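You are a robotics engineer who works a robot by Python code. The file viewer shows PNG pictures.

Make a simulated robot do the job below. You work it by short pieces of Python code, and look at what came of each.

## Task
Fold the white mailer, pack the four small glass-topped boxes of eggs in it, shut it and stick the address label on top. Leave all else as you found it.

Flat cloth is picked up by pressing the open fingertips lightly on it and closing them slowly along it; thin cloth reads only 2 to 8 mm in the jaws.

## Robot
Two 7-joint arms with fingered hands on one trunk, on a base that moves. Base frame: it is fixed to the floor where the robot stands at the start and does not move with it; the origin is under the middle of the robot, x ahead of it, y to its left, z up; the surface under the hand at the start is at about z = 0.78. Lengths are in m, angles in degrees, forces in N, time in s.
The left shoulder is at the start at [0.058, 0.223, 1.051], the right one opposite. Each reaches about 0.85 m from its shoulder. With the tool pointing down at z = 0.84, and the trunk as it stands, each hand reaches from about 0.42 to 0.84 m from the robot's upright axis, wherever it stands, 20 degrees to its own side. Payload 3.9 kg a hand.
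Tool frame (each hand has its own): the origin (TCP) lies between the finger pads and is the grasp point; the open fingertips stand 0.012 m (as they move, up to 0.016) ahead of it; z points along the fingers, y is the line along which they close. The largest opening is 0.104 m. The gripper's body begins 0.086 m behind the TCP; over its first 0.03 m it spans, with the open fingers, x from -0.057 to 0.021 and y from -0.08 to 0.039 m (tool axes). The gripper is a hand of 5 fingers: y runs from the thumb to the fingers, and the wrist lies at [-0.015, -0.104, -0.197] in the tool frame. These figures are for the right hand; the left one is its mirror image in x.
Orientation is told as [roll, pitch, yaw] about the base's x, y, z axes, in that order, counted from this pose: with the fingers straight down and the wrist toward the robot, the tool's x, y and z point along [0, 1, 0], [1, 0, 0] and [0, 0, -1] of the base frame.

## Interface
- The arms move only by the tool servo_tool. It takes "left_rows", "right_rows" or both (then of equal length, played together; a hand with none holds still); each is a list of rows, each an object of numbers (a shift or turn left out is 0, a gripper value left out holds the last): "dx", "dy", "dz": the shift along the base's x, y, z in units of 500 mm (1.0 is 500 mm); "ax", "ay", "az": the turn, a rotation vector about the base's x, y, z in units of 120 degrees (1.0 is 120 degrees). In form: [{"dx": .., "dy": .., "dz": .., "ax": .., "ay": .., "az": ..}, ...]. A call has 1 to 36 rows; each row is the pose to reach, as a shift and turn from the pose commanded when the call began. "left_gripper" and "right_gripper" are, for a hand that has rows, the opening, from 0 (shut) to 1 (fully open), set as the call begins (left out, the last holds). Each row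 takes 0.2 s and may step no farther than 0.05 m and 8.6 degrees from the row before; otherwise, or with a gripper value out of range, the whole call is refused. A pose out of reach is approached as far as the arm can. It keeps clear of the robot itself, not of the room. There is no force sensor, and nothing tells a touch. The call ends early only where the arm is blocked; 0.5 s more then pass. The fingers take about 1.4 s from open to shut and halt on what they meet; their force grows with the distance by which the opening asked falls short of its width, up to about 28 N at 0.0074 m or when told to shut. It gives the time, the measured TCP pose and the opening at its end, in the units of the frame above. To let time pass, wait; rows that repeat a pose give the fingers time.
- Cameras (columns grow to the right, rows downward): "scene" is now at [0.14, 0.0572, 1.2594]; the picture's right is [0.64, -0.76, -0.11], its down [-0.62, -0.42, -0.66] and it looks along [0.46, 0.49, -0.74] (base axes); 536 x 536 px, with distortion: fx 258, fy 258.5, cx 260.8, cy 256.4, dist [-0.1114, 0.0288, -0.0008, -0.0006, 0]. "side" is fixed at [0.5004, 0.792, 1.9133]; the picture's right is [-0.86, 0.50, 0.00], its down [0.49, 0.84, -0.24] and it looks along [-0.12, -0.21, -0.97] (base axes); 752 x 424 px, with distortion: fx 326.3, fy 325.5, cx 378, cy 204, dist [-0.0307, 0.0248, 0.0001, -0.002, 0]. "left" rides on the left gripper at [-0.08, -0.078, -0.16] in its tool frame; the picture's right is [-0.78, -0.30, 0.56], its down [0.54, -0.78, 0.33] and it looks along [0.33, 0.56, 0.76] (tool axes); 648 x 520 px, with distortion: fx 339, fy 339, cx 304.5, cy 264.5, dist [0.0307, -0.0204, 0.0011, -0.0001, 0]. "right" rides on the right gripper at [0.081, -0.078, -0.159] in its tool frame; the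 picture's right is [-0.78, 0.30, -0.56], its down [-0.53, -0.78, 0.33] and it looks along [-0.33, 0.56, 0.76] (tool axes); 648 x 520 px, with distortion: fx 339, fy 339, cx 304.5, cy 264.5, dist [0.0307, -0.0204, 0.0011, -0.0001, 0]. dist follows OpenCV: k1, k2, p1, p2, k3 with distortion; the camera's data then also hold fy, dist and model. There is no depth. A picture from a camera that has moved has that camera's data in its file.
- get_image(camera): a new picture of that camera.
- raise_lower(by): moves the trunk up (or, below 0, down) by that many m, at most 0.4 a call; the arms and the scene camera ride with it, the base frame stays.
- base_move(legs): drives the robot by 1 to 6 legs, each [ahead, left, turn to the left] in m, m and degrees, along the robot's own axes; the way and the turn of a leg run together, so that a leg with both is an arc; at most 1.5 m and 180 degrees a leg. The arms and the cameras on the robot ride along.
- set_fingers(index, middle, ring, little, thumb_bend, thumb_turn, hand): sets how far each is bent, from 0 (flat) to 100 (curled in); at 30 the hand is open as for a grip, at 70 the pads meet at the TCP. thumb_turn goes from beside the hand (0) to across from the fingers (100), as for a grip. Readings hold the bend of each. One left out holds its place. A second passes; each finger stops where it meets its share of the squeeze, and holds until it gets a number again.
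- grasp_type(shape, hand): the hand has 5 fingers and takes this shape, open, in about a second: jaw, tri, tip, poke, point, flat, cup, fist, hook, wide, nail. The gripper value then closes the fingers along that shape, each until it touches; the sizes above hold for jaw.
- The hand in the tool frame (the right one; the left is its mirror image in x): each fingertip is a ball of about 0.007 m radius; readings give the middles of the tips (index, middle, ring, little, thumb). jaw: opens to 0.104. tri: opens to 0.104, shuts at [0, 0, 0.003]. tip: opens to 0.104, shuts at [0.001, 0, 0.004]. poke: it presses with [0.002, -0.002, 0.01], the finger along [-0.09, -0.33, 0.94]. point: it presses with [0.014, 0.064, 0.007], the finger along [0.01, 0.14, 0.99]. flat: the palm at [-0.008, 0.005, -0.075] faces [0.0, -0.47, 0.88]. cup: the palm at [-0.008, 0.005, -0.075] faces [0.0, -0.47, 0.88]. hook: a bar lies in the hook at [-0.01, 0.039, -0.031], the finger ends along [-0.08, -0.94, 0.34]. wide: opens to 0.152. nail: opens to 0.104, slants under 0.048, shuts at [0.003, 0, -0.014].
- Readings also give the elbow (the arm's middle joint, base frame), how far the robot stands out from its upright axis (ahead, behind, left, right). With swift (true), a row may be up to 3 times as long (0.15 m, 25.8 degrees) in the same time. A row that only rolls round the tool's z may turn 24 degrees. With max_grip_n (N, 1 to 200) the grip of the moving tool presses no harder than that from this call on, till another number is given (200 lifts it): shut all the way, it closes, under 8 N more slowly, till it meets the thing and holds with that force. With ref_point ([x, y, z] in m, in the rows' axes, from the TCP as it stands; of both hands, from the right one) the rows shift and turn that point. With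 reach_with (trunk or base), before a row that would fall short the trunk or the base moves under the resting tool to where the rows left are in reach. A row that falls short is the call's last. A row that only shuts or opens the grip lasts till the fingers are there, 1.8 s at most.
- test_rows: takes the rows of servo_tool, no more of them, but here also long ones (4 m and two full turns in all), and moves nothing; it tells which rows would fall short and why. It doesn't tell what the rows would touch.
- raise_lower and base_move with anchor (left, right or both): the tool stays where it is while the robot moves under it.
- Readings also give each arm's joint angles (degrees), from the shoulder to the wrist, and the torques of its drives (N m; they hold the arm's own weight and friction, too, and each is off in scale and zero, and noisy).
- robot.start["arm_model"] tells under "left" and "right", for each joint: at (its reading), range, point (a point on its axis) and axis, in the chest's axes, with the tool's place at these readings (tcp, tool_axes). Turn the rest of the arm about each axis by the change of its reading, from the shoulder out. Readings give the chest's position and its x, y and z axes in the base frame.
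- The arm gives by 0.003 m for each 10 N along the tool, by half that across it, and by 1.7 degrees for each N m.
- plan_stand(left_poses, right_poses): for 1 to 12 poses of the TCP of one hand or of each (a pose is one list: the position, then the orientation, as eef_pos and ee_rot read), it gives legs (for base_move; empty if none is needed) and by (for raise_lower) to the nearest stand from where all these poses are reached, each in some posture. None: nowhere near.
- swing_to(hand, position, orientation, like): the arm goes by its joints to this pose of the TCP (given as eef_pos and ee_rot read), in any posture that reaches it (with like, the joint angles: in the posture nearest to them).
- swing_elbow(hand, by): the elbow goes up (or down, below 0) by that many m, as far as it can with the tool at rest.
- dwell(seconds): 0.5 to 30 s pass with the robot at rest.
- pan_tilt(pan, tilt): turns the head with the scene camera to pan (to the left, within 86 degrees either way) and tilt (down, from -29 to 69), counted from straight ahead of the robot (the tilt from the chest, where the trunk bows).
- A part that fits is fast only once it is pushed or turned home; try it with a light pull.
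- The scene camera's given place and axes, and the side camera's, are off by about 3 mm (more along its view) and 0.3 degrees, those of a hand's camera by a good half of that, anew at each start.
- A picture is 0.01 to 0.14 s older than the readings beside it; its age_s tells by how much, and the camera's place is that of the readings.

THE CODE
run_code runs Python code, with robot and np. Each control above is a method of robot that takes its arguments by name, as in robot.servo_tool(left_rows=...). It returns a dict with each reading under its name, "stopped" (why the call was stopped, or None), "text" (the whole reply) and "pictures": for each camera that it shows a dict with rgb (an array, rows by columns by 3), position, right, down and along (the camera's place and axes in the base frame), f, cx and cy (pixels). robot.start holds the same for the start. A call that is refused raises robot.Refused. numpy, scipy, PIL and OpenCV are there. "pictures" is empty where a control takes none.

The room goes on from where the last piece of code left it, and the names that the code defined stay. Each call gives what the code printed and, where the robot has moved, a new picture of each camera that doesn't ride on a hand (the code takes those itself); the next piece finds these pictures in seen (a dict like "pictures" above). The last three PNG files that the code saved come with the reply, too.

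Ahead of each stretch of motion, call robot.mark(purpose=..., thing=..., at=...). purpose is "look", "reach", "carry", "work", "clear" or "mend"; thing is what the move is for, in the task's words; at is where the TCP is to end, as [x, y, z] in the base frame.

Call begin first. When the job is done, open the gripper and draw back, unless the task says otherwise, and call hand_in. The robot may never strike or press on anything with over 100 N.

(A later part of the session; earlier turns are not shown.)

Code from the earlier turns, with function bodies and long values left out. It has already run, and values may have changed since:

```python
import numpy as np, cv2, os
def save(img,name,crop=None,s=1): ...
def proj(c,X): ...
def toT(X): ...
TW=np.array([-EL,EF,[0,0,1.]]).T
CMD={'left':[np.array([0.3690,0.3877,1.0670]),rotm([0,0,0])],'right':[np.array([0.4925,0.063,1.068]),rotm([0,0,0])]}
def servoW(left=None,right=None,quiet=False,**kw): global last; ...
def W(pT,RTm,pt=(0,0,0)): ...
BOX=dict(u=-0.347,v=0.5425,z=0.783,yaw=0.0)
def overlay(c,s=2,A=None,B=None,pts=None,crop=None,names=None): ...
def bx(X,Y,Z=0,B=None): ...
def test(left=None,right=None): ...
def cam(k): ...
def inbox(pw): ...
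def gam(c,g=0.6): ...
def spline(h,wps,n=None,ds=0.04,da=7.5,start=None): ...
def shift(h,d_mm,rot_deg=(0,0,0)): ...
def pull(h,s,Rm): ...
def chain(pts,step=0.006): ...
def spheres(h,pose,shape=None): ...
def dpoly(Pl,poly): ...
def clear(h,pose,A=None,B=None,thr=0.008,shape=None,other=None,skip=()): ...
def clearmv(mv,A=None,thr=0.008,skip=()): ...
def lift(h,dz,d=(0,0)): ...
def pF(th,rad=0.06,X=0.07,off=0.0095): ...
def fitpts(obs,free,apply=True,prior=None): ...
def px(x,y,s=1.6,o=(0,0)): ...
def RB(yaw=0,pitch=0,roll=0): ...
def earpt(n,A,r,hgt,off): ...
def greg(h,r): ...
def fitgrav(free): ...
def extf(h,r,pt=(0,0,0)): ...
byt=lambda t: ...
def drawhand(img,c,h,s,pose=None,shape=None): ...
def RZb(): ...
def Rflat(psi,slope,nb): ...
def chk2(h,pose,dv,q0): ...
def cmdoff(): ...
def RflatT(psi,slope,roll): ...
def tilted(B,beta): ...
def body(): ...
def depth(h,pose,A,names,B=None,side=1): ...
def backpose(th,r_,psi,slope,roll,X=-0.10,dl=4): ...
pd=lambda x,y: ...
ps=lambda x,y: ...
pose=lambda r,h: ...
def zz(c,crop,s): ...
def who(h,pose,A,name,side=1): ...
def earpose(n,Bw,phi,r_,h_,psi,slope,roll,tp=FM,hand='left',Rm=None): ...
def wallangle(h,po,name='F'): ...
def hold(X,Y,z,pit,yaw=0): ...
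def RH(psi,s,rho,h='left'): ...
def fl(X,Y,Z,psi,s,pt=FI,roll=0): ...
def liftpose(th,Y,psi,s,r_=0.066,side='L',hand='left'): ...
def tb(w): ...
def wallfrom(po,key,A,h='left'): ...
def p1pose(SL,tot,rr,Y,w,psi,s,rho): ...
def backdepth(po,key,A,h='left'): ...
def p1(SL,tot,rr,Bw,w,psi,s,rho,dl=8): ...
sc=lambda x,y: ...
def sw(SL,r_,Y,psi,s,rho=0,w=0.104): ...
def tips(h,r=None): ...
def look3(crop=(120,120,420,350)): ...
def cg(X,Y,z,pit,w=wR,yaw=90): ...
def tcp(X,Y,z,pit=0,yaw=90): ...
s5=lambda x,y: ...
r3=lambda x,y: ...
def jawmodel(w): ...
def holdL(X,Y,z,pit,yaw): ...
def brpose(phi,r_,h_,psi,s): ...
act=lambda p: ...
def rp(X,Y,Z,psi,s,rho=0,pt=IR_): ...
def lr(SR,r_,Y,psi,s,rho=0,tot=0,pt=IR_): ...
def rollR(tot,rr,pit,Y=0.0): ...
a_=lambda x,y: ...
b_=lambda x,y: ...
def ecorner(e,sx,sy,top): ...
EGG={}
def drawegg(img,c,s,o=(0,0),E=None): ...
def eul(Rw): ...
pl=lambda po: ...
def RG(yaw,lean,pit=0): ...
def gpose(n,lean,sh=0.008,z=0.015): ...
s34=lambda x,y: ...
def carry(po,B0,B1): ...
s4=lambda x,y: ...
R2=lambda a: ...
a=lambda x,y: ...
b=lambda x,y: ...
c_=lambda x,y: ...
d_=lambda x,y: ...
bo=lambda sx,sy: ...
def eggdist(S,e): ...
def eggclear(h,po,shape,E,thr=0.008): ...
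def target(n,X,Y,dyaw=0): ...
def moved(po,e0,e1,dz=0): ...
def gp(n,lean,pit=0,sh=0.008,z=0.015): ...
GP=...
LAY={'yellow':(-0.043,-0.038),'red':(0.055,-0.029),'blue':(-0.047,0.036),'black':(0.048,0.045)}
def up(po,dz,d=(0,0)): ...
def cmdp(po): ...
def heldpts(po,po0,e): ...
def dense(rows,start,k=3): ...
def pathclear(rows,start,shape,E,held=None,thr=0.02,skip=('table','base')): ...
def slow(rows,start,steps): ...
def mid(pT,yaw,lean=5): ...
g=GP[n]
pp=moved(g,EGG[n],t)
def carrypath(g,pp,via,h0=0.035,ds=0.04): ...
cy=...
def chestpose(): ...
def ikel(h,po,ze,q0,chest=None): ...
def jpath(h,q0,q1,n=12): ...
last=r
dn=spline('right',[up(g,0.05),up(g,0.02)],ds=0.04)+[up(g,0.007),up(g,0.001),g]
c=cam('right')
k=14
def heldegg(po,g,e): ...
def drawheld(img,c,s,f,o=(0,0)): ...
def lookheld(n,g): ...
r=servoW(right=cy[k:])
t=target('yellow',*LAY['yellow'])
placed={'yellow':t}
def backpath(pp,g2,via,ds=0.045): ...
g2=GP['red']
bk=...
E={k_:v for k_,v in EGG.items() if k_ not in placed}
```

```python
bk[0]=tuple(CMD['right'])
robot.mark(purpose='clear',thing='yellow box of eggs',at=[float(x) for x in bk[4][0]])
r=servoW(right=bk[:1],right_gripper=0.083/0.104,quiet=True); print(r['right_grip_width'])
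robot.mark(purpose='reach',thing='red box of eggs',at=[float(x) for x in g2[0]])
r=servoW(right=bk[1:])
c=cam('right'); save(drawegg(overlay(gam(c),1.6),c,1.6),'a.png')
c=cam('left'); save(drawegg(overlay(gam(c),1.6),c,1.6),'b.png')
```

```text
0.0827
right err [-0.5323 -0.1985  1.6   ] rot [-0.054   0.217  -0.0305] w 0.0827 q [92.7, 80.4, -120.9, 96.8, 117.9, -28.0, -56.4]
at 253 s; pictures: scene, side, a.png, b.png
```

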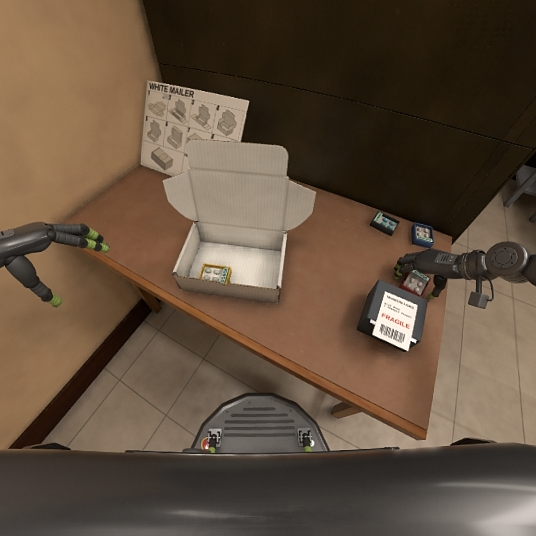

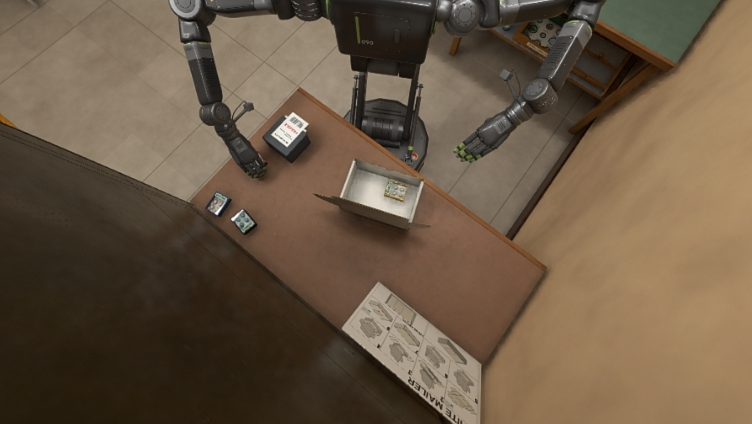

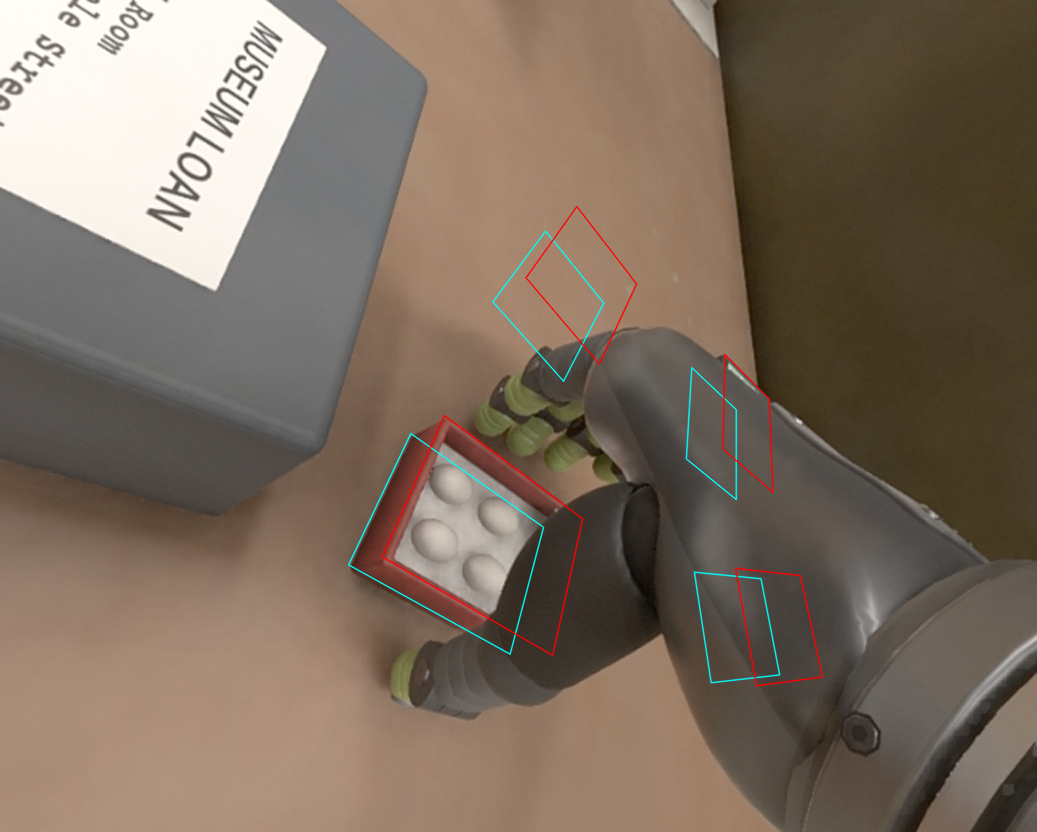

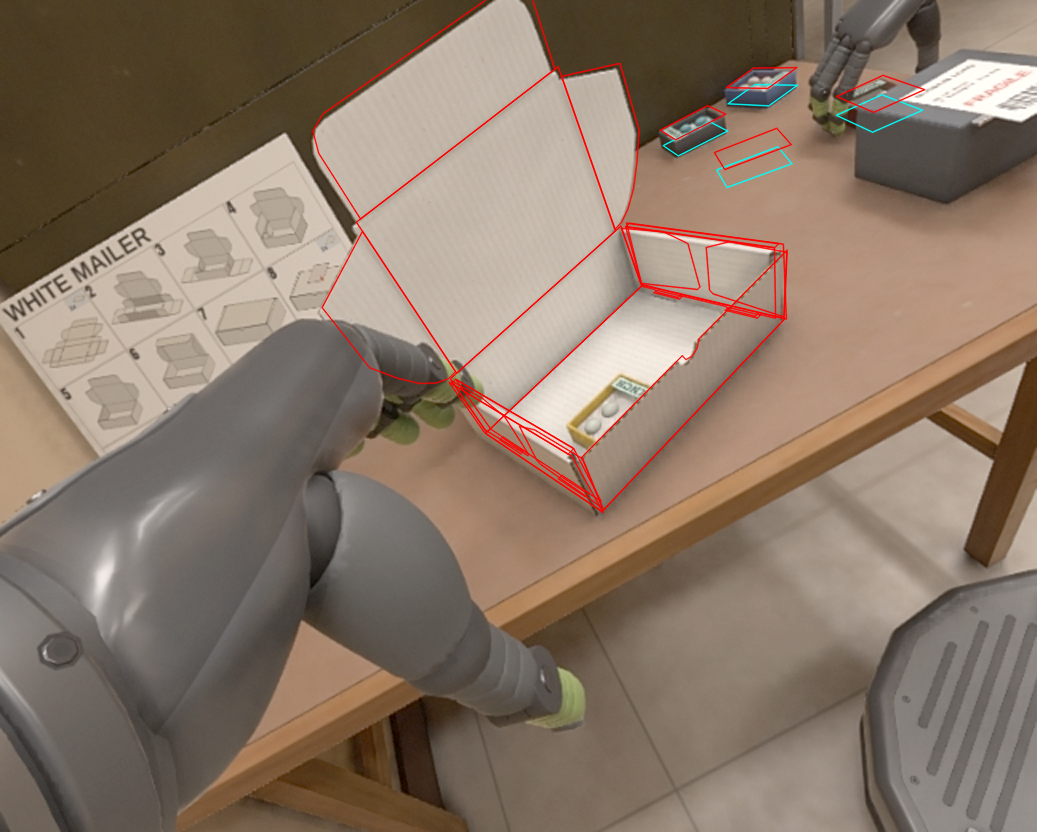

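```python
P54={'right':cam('right'),'left':cam('left'),'scene':cam('scene')}
r=servoW(right=[tuple(CMD['right'])],right_gripper=0.043/0.104,max_grip_n=8)
print(r['t'],r['right_fingertips'],r['right_bend'])
n='red'; g=pose(r,'right'); t=target(n,*LAY[n]); pp=moved(g,EGG[n],t,-0.0008)
E={k_:v for k_,v in EGG.items() if k_ not in placed and k_!=n}; E.update(placed)
cy=carrypath(g,pp,[mid((0.02,0.685,0.885),79),mid((-0.10,0.625,0.912),86),mid((-0.21,0.54,0.915),100),up(pp,0.095,(0.012,0.004))])
print(len(cy),pathclear(cy,g,jawmodel(0.054),E,(g,EGG[n]))); test(right=cy)
print([np.round(inbox(p[0]),3) for p in cy[8:]])
P55=lookheld(n,g)
```

```text
right err [-0.9023 -0.5898  1.3   ] rot [-0.054   0.217  -0.0305] w 0.0508 q [92.7, 80.2, -120.9, 96.8, 117.7, -27.9, -56.1]
257.3 [[0.0058, 0.034, 0.0039], [-0.0105, 0.0331, 0.0031], [-0.0277, 0.033, 0.0007], [-0.0431, 0.031, -0.0128], [0.0012, -0.0326, 0.0036]] [50.0, 50.0, 51.0, 54.0, 51.0, 100.0]
20 {'thumb-IR': (8.0, 17.0), 'held-F': (15.9, 18.7), 'middle-yellow': (6.3, 19.7), 'index-yellow': (13.0, 19.7), 'ring-yellow': (9.9, 19.7)}
every row is in reach
right fingertips at the last pose, as now bent (base frame): [[0.321, 0.488, 0.792], [0.334, 0.499, 0.793], [0.347, 0.51, 0.798], [0.358, 0.517, 0.812], [0.369, 0.443, 0.793]]
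[array([0.254, 0.002, 0.132]), array([ 0.217, -0.011,  0.133]), array([ 0.181, -0.024,  0.134]), array([ 0.142, -0.032,  0.133]), array([ 0.099, -0.036,  0.125]), array([ 0.068, -0.038,  0.111]), array([ 0.055, -0.038,  0.077]), array([ 0.054, -0.038,  0.037]), array([ 0.054, -0.038,  0.025]), array([ 0.054, -0.038,  0.019]), array([ 0.054, -0.038,  0.016]), array([ 0.054, -0.038,  0.015])]
at 260 s; pictures: scene, side, a.png, b.png
```

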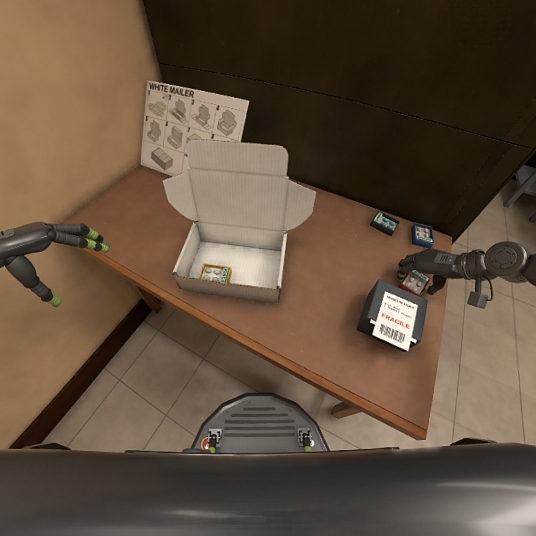

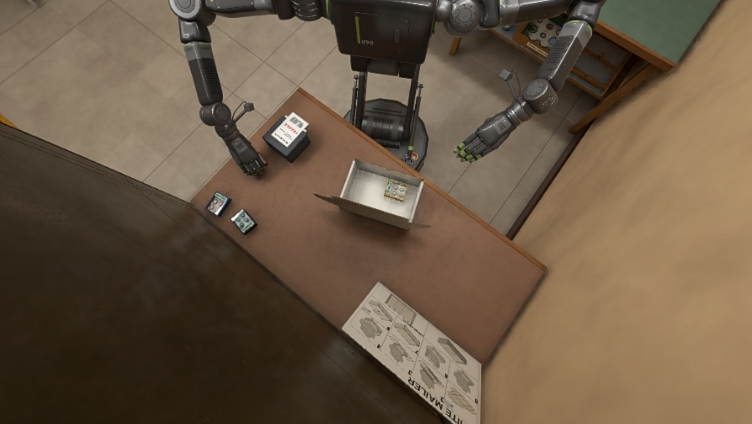

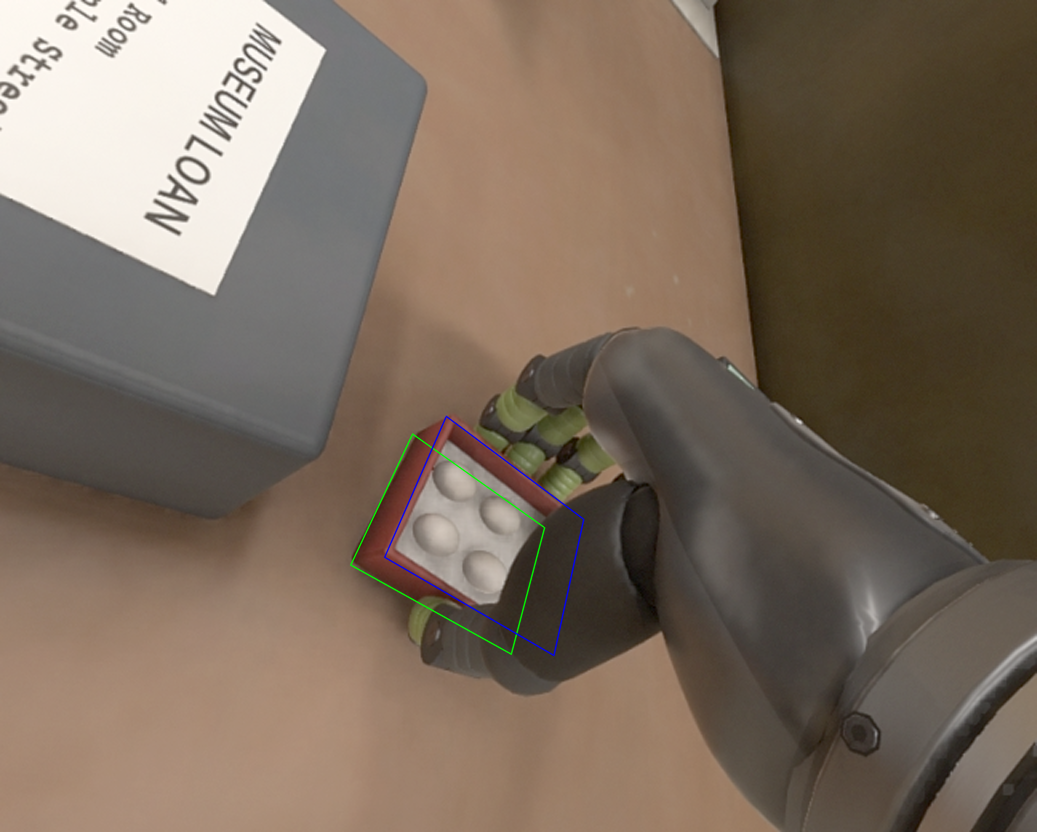

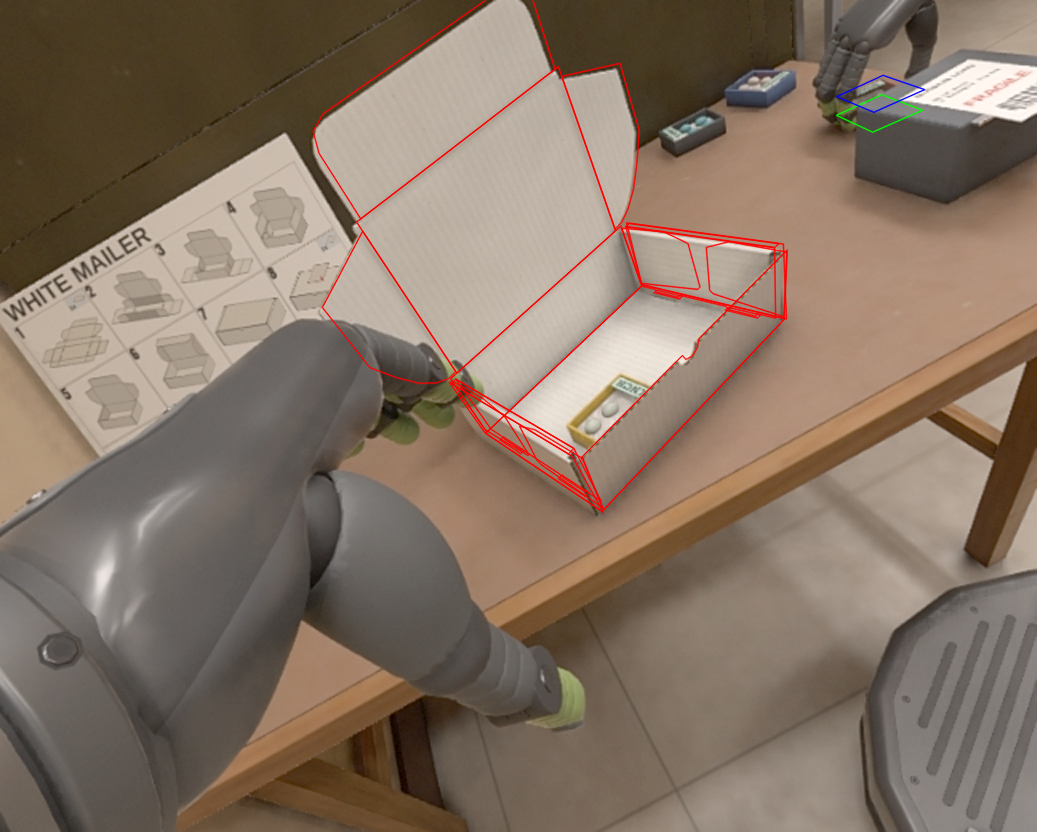

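```python
robot.mark(purpose='carry',thing='red box of eggs',at=[float(x) for x in pp[0]])
r=servoW(right=cy)
print(r['right_fingertips'])
P56=lookheld('red',g)
placed['red']=target('red',*LAY['red'])
g2=GP['blue']
bk=backpath(pp,g2,[up(pp,0.105,(0.012,0.004)),mid((-0.2,0.55,0.915),104,10),mid((-0.09,0.67,0.905),102,20),mid((0.03,0.82,0.88),100.5,28)])
bk[2:]=spline('right',[up(pp,0.065),up(pp,0.105,(0.008,0.003)),mid((-0.2,0.55,0.915),104,10),mid((-0.09,0.67,0.905),102,20),mid((0.03,0.82,0.88),100.5,28),up(g2,0.05),up(g2,0.02)],start=bk[1],ds=0.045)+[up(g2,0.007),up(g2,0.001),g2]
E={k_:v for k_,v in EGG.items() if k_ not in placed}; E.update(placed)
print(len(bk),pathclear(bk[:4],pp,jawmodel(0.063),E),pathclear(bk[4:],bk[3],jawmodel(0.076),E)); test(right=bk)
print([np.round(toT(p[0]),3) for p in bk])
```

```text
right err [-0.8692  0.3547  0.6   ] rot [0.2469 0.1976 0.1294] w 0.0504 q [89.6, 24.6, -116.3, 97.3, 81.4, -25.4, -6.1]
[[0.0058, 0.0327, 0.0043], [-0.0105, 0.0331, 0.0031], [-0.0279, 0.0317, -0.0003], [-0.0432, 0.0308, -0.0117], [0.0001, -0.0322, 0.0029]]
22 {'thumb-IR': (6.0, 0.0), 'thumb-red': (3.4, 0.0), 'index-yellow': (10.2, 0.0), 'index-red': (5.4, 0.0), 'middle-yellow': (4.3, 0.0), 'middle-red': (5.4, 0.0), 'ring-yellow': (7.0, 0.0), 'ring-red': (6.4, 0.0), 'little-red': (9.1, 0.0)} {'index-blue': (11.1, 15.3), 'thumb-blue': (10.6, 15.7), 'middle-blue': (11.1, 16.0), 'ring-blue': (13.1, 17.7)}
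every row is in reach
right fingertips at the last pose, as now bent (base frame): [[0.824, 0.288, 0.789], [0.837, 0.296, 0.797], [0.848, 0.302, 0.809], [0.855, 0.304, 0.827], [0.863, 0.235, 0.793]]
[array([-0.307,  0.495,  0.797]), array([-0.307,  0.495,  0.809]), array([-0.307,  0.495,  0.849]), array([-0.303,  0.496,  0.892]), array([-0.285,  0.503,  0.907]), array([-0.247,  0.522,  0.913]), array([-0.207,  0.545,  0.915]), array([-0.177,  0.57 ,  0.914]), array([-0.15 ,  0.599,  0.912]), array([-0.124,  0.629,  0.909]), array([-0.098,  0.66 ,  0.906]), array([-0.073,  0.69 ,  0.903]), array([-0.047,  0.721,  0.899]), array([-0.021,  0.751,  0.895]), array([0.003, 0.782, 0.889]), array([0.025, 0.813, 0.882]), array([0.048, 0.849, 0.871]), array([0.066, 0.88 , 0.851]), array([0.067, 0.882, 0.815]), array([0.067, 0.882, 0.802]), array([0.067, 0.882, 0.796]), array([0.067, 0.882, 0.795])]
at 267 s; pictures: scene, side, a.png, b.png
```

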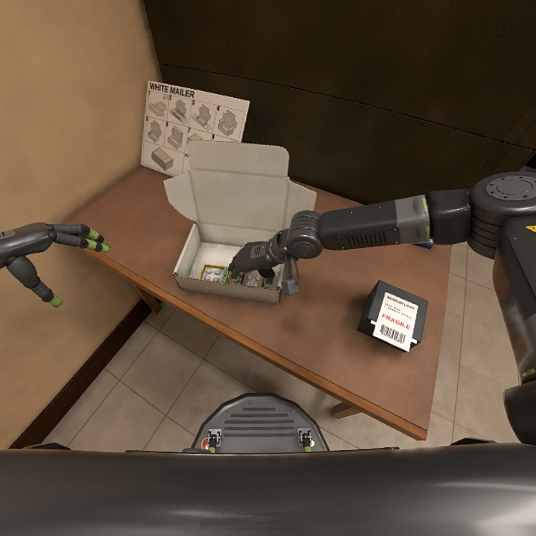

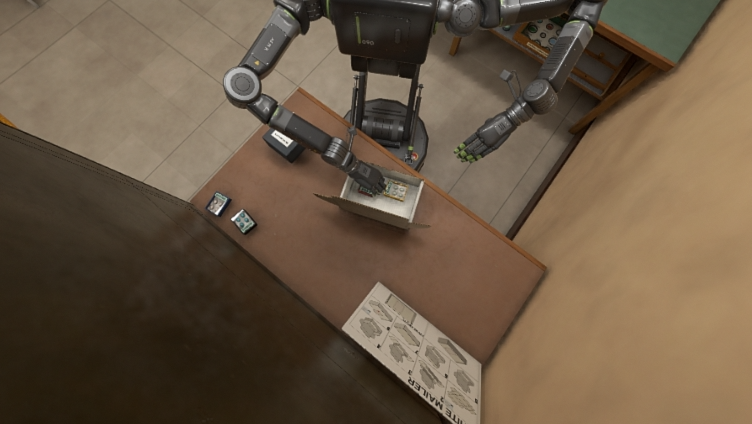

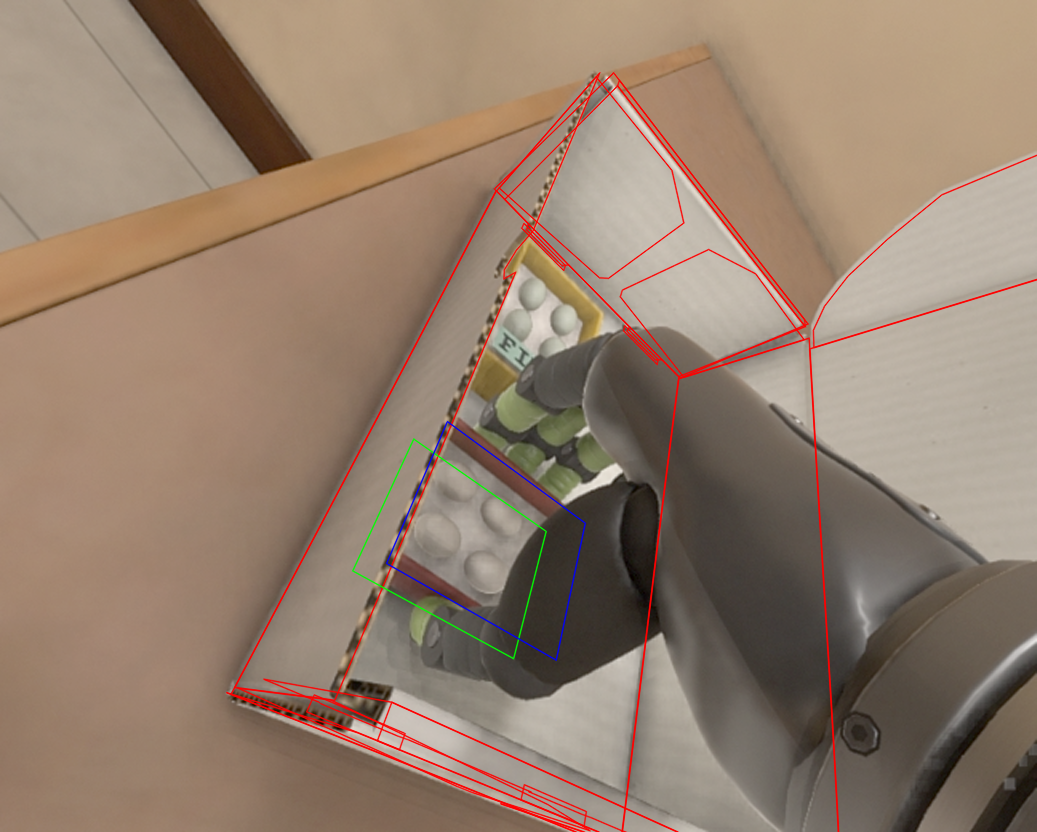

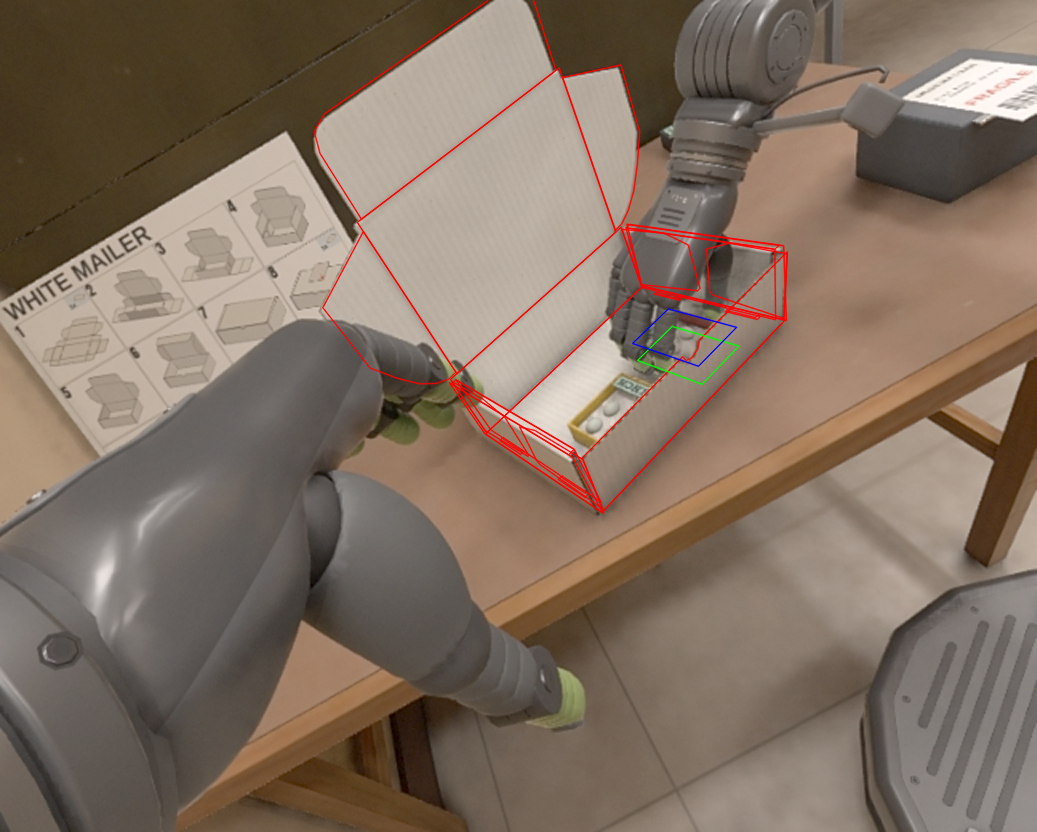

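```python
bk[0]=tuple(CMD['right'])
robot.mark(purpose='clear',thing='red box of eggs',at=[float(x) for x in bk[3][0]])
r=servoW(right=bk[:1],right_gripper=0.063/0.104,quiet=True); print(r['right_grip_width'])
r=servoW(right=bk[1:4],quiet=True)
robot.mark(purpose='reach',thing='blue box of eggs',at=[float(x) for x in g2[0]])
r=servoW(right=bk[4:],right_gripper=0.077/0.104)
c=cam('right'); save(drawegg(overlay(gam(c),1.6),c,1.6),'a.png')
c=cam('left'); save(drawegg(overlay(gam(c),1.6),c,1.6,E={k_:v for k_,v in placed.items()}),'b.png')
```

```text
0.0625
right err [-0.2941 -1.0157 -0.5   ] rot [ 0.0182 -0.0983  0.0336] w 0.0755 q [68.3, 57.5, -84.9, 45.9, 140.1, -47.5, -120.7]
at 277 s; pictures: scene, side, a.png, b.png
```

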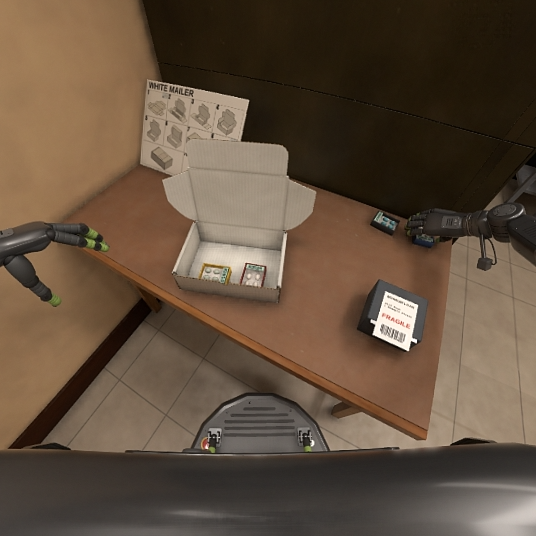

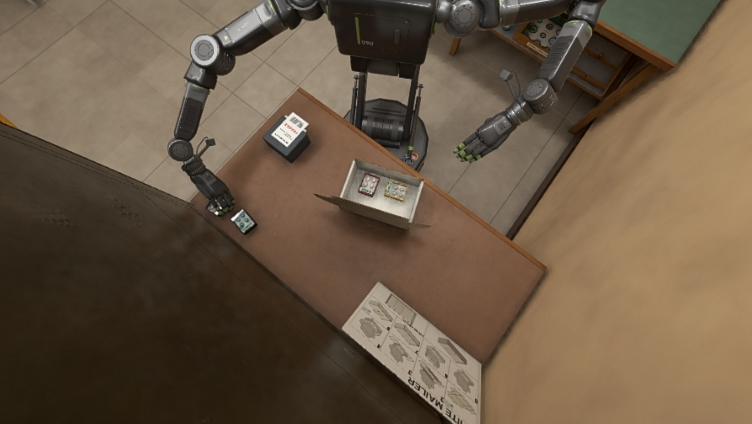

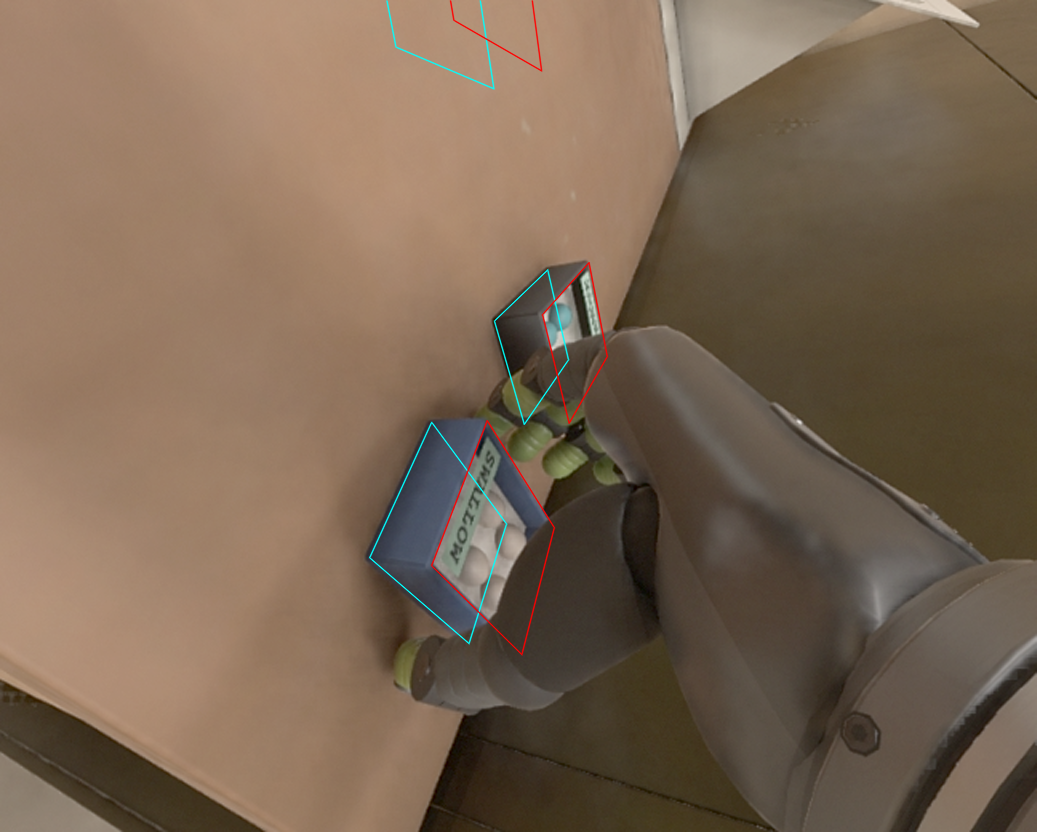

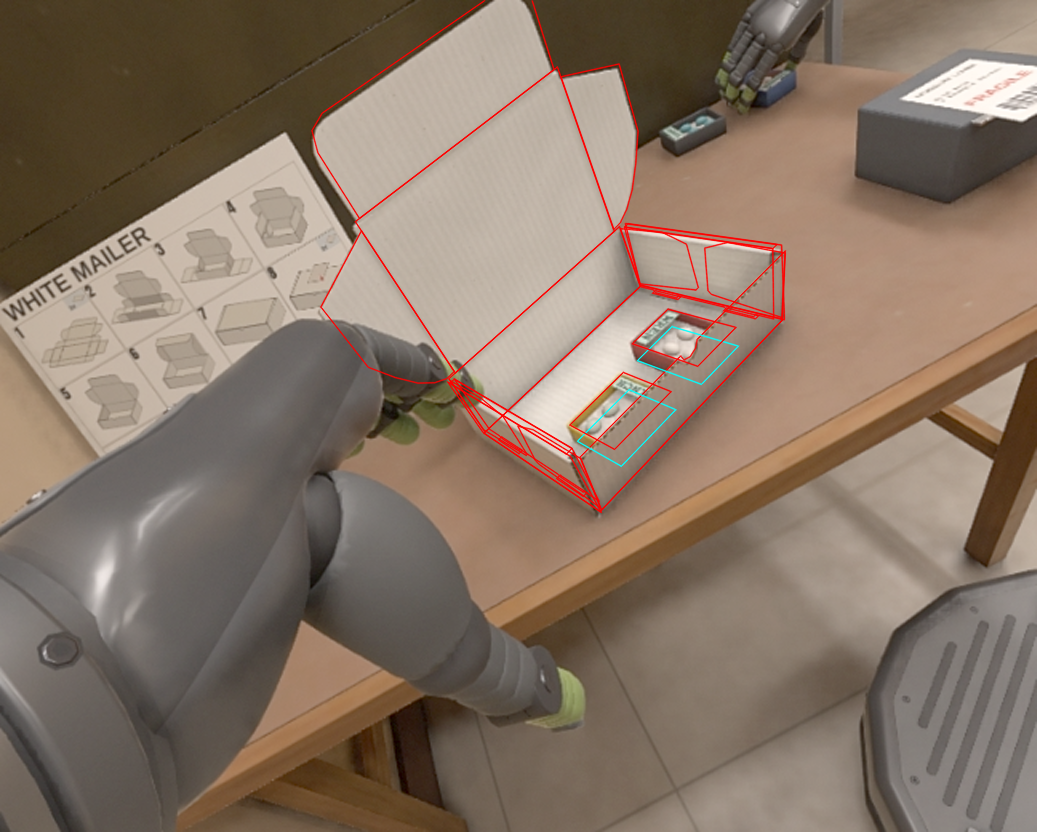

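```python
r=servoW(right=[tuple(CMD['right'])],right_gripper=0.043/0.104,max_grip_n=8)
print(r['t'],r['right_fingertips'],r['right_bend'])
n='blue'; g=pose(r,'right'); t=target(n,*LAY[n]); pp=moved(g,EGG[n],t,-0.0006)
E={k_:v for k_,v in EGG.items() if k_ not in placed and k_!=n}; E.update(placed)
def bxp(X,Y,Z,yaw=110.2,lean=30): return W(toT(bx(X,Y,Z)) if abs(toT(bx(0,0,0))[0]-BOX['u'])<1e-6 else bx(X,Y,Z),RG(yaw,lean))
cy=carrypath(g,pp,[mid((0.02,0.82,0.875),101,30),mid((-0.09,0.67,0.905),103,30),mid((-0.2,0.56,0.915),107,30),bxp(0.06,0.005,0.128),up(pp,0.088,(0.016,-0.002))])
print(len(cy),pathclear(cy,g,jawmodel(0.054),E,(g,EGG[n]))); test(right=cy)
print([np.round(inbox(p[0]),3) for p in cy[10:]])
P55=lookheld(n,g)
```

```text
right err [-0.1837 -0.7367 -0.3   ] rot [ 0.0182 -0.0983  0.0336] w 0.0512 q [68.3, 57.6, -84.9, 45.9, 140.1, -47.5, -120.7]
279.9 [[0.0063, 0.0343, 0.0036], [-0.0117, 0.0338, 0.0042], [-0.0276, 0.0323, 0.0], [-0.0419, 0.0299, -0.012], [-0.0005, -0.032, 0.0031]] [49.0, 49.0, 51.0, 53.0, 50.0, 100.0]
25 {'held-back': (17.8, 0.0), 'held-B': (9.0, 24.0), 'held-LID': (17.3, 20.0), 'middle-IL': (9.0, 20.7), 'ring-IL': (11.0, 23.7), 'held-yellow': (10.9, 24.7), 'index-IL': (18.0, 23.7), 'index-yellow': (15.4, 24.7), 'thumb-yellow': (16.3, 24.7)}
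every row is in reach
right fingertips at the last pose, as now bent (base frame): [[0.301, 0.608, 0.789], [0.312, 0.618, 0.798], [0.324, 0.624, 0.81], [0.328, 0.628, 0.827], [0.349, 0.562, 0.793]]
[array([0.271, 0.025, 0.128]), array([0.235, 0.006, 0.131]), array([ 0.199, -0.008,  0.133]), array([ 0.165, -0.014,  0.134]), array([ 0.127, -0.01 ,  0.132]), array([ 0.088, -0.001,  0.13 ]), array([0.049, 0.006, 0.127]), array([0.006, 0.011, 0.119]), array([-0.028,  0.016,  0.107]), array([-0.046,  0.025,  0.076]), array([-0.047,  0.025,  0.037]), array([-0.047,  0.025,  0.025]), array([-0.047,  0.025,  0.019]), array([-0.047,  0.025,  0.016]), array([-0.047,  0.025,  0.015])]
at 283 s; pictures: scene, side, a.png, b.png
```

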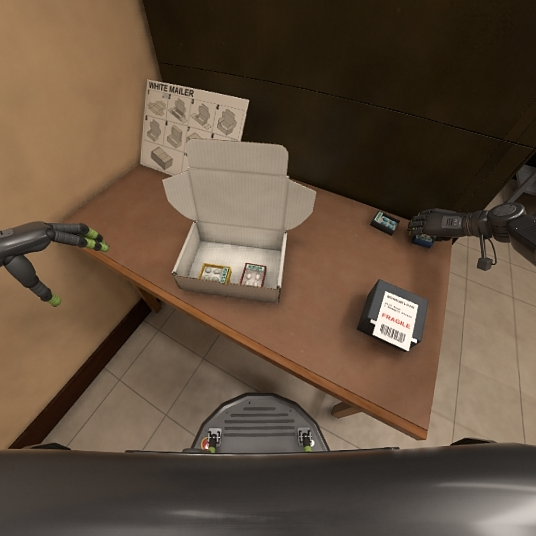

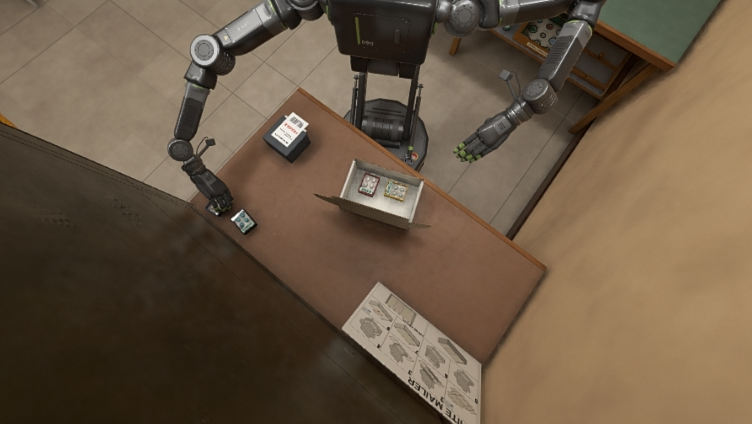

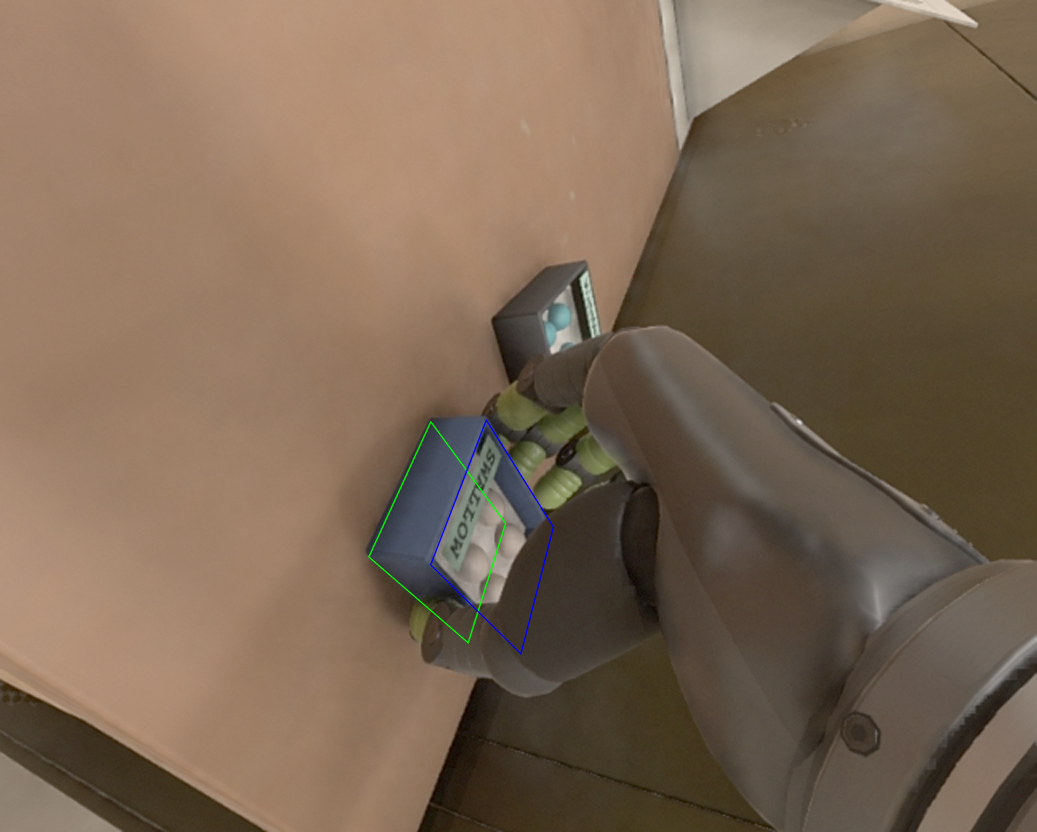

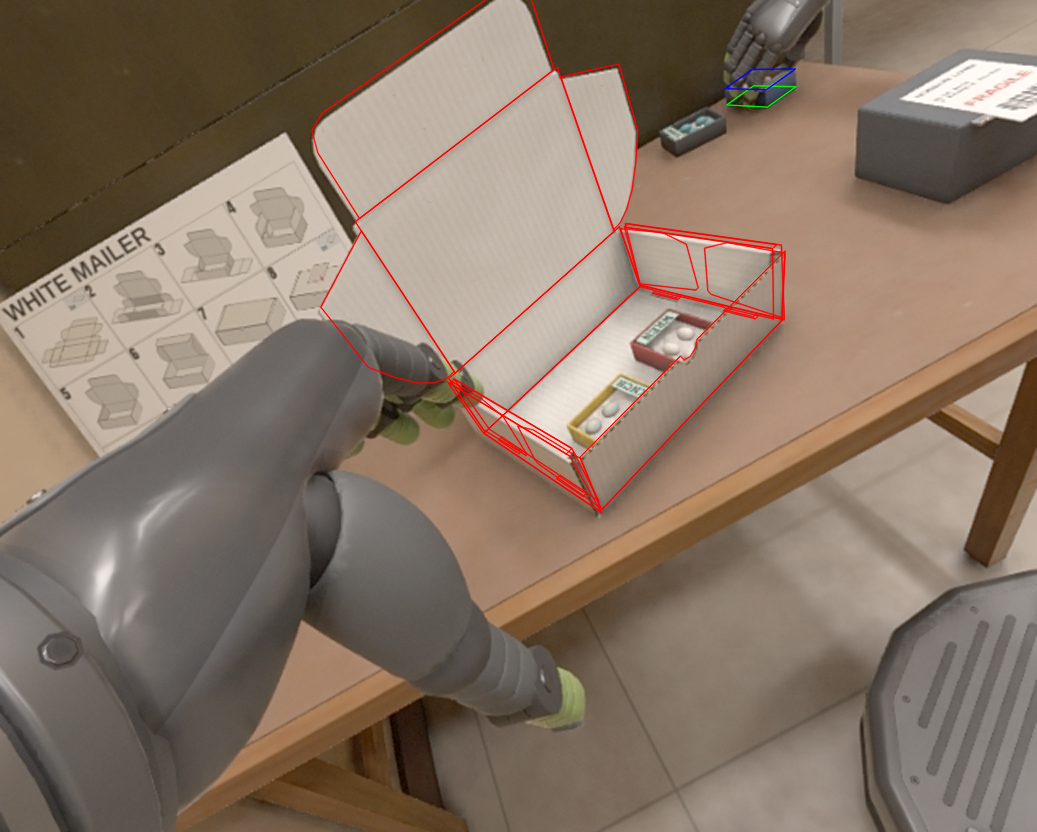

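```python
robot.mark(purpose='carry',thing='blue box of eggs',at=[float(x) for x in pp[0]])
k=21
r=servoW(right=cy[:k])
print(r['right_fingertips'])
P56=lookheld('blue',g)
```

```text
right err [ 0.031  -0.7878  0.5   ] rot [-0.0938 -0.0346 -0.0337] w 0.0507 q [77.0, 11.9, -98.5, 87.7, 40.4, -41.6, 6.1]
[[0.0063, 0.0343, 0.0036], [-0.0117, 0.0338, 0.0042], [-0.0281, 0.0278, 0.0003], [-0.0419, 0.0299, -0.012], [0.0022, -0.0319, 0.0032]]
at 289 s; pictures: scene, side, a.png, b.png
```

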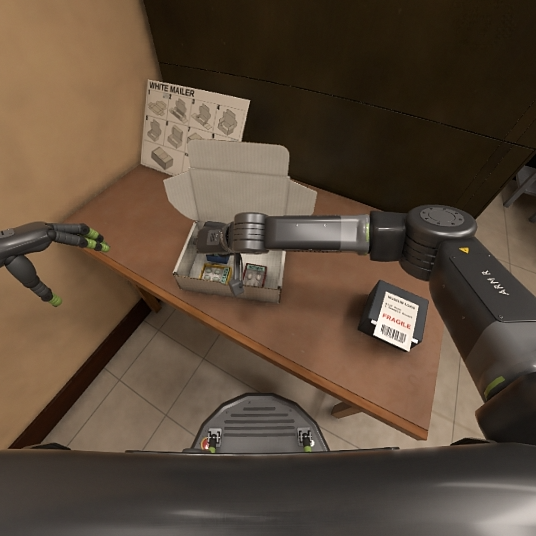

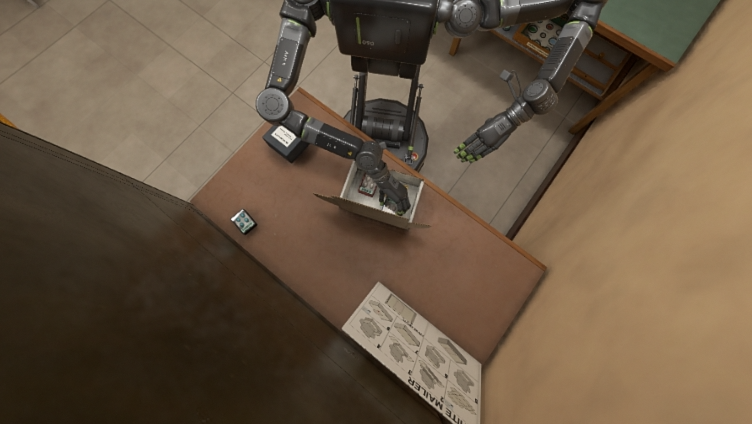

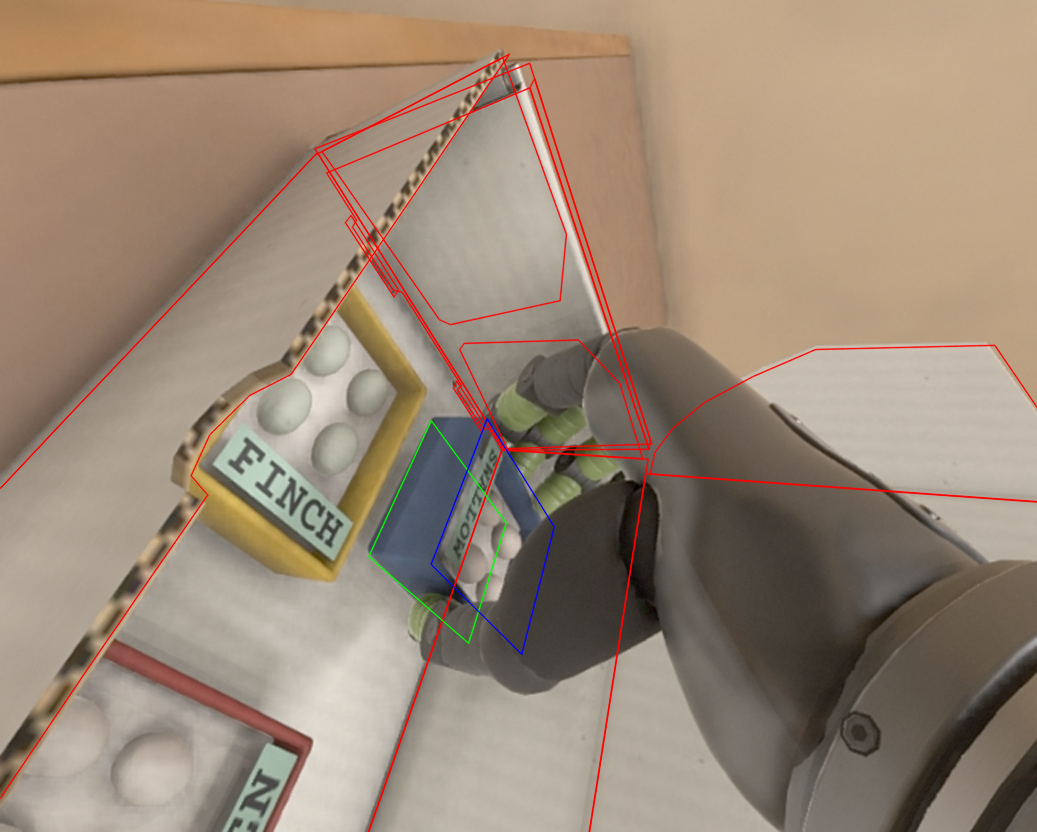

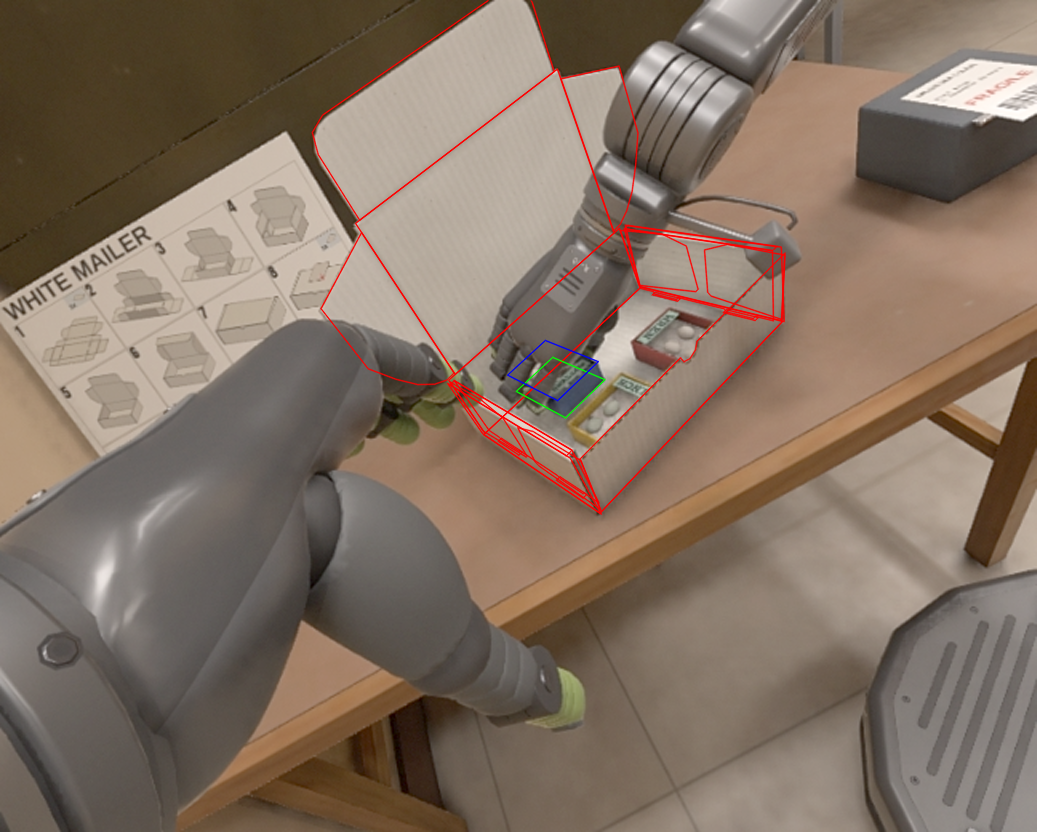

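```python
r=servoW(right=cy[k:])
placed['blue']=target('blue',*LAY['blue'])
g2=GP['black']
bk=[tuple(CMD['right']),up(pp,0.012)]
bk+=spline('right',[up(pp,0.062,(0.004,-0.002)),up(pp,0.10,(0.025,-0.004)),bxp(0.06,0.002,0.128),mid((-0.2,0.555,0.915),103,30),mid((-0.115,0.67,0.905),93,30),mid((-0.065,0.81,0.878),83,30),up(g2,0.05),up(g2,0.02)],start=bk[1],ds=0.045)+[up(g2,0.007),up(g2,0.001),g2]
E={k_:v for k_,v in EGG.items() if k_ not in placed}; E.update(placed)
print(len(bk),pathclear(bk[:5],pp,jawmodel(0.064),E),pathclear(bk[5:],bk[4],jawmodel(0.094),E)); test(right=bk)
print([np.round(inbox(p[0]),3) for p in bk[:7]])
P56=lookheld('blue',g)
```

```text
right err [ 0.0678 -0.6948  1.9   ] rot [0.2119 0.2917 0.1664] w 0.0506 q [74.4, 11.3, -98.8, 85.6, 37.4, -40.0, 6.4]
22 {'index-IL': (16.0, 0.0), 'middle-IL': (6.0, 0.0), 'ring-IL': (9.0, 0.0), 'thumb-yellow': (16.6, 0.7), 'thumb-blue': (4.3, 0.0), 'index-yellow': (16.8, 0.7), 'index-blue': (5.4, 0.0), 'middle-blue': (5.4, 0.0), 'ring-blue': (7.3, 0.3)} {'index-black': (8.9, 16.7), 'thumb-black': (6.2, 16.7), 'middle-black': (11.1, 14.7), 'ring-black': (13.1, 16.7)}
every row is in reach
right fingertips at the last pose, as now bent (base frame): [[0.781, 0.402, 0.789], [0.794, 0.407, 0.797], [0.81, 0.404, 0.81], [0.814, 0.408, 0.827], [0.8, 0.339, 0.793]]
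[array([-0.047,  0.025,  0.015]), array([-0.047,  0.025,  0.027]), array([-0.045,  0.023,  0.068]), array([-0.032,  0.016,  0.108]), array([-0.002,  0.008,  0.121]), array([0.042, 0.004, 0.127]), array([ 0.084, -0.003,  0.13 ])]
at 295 s; pictures: scene, side, a.png, b.png
```

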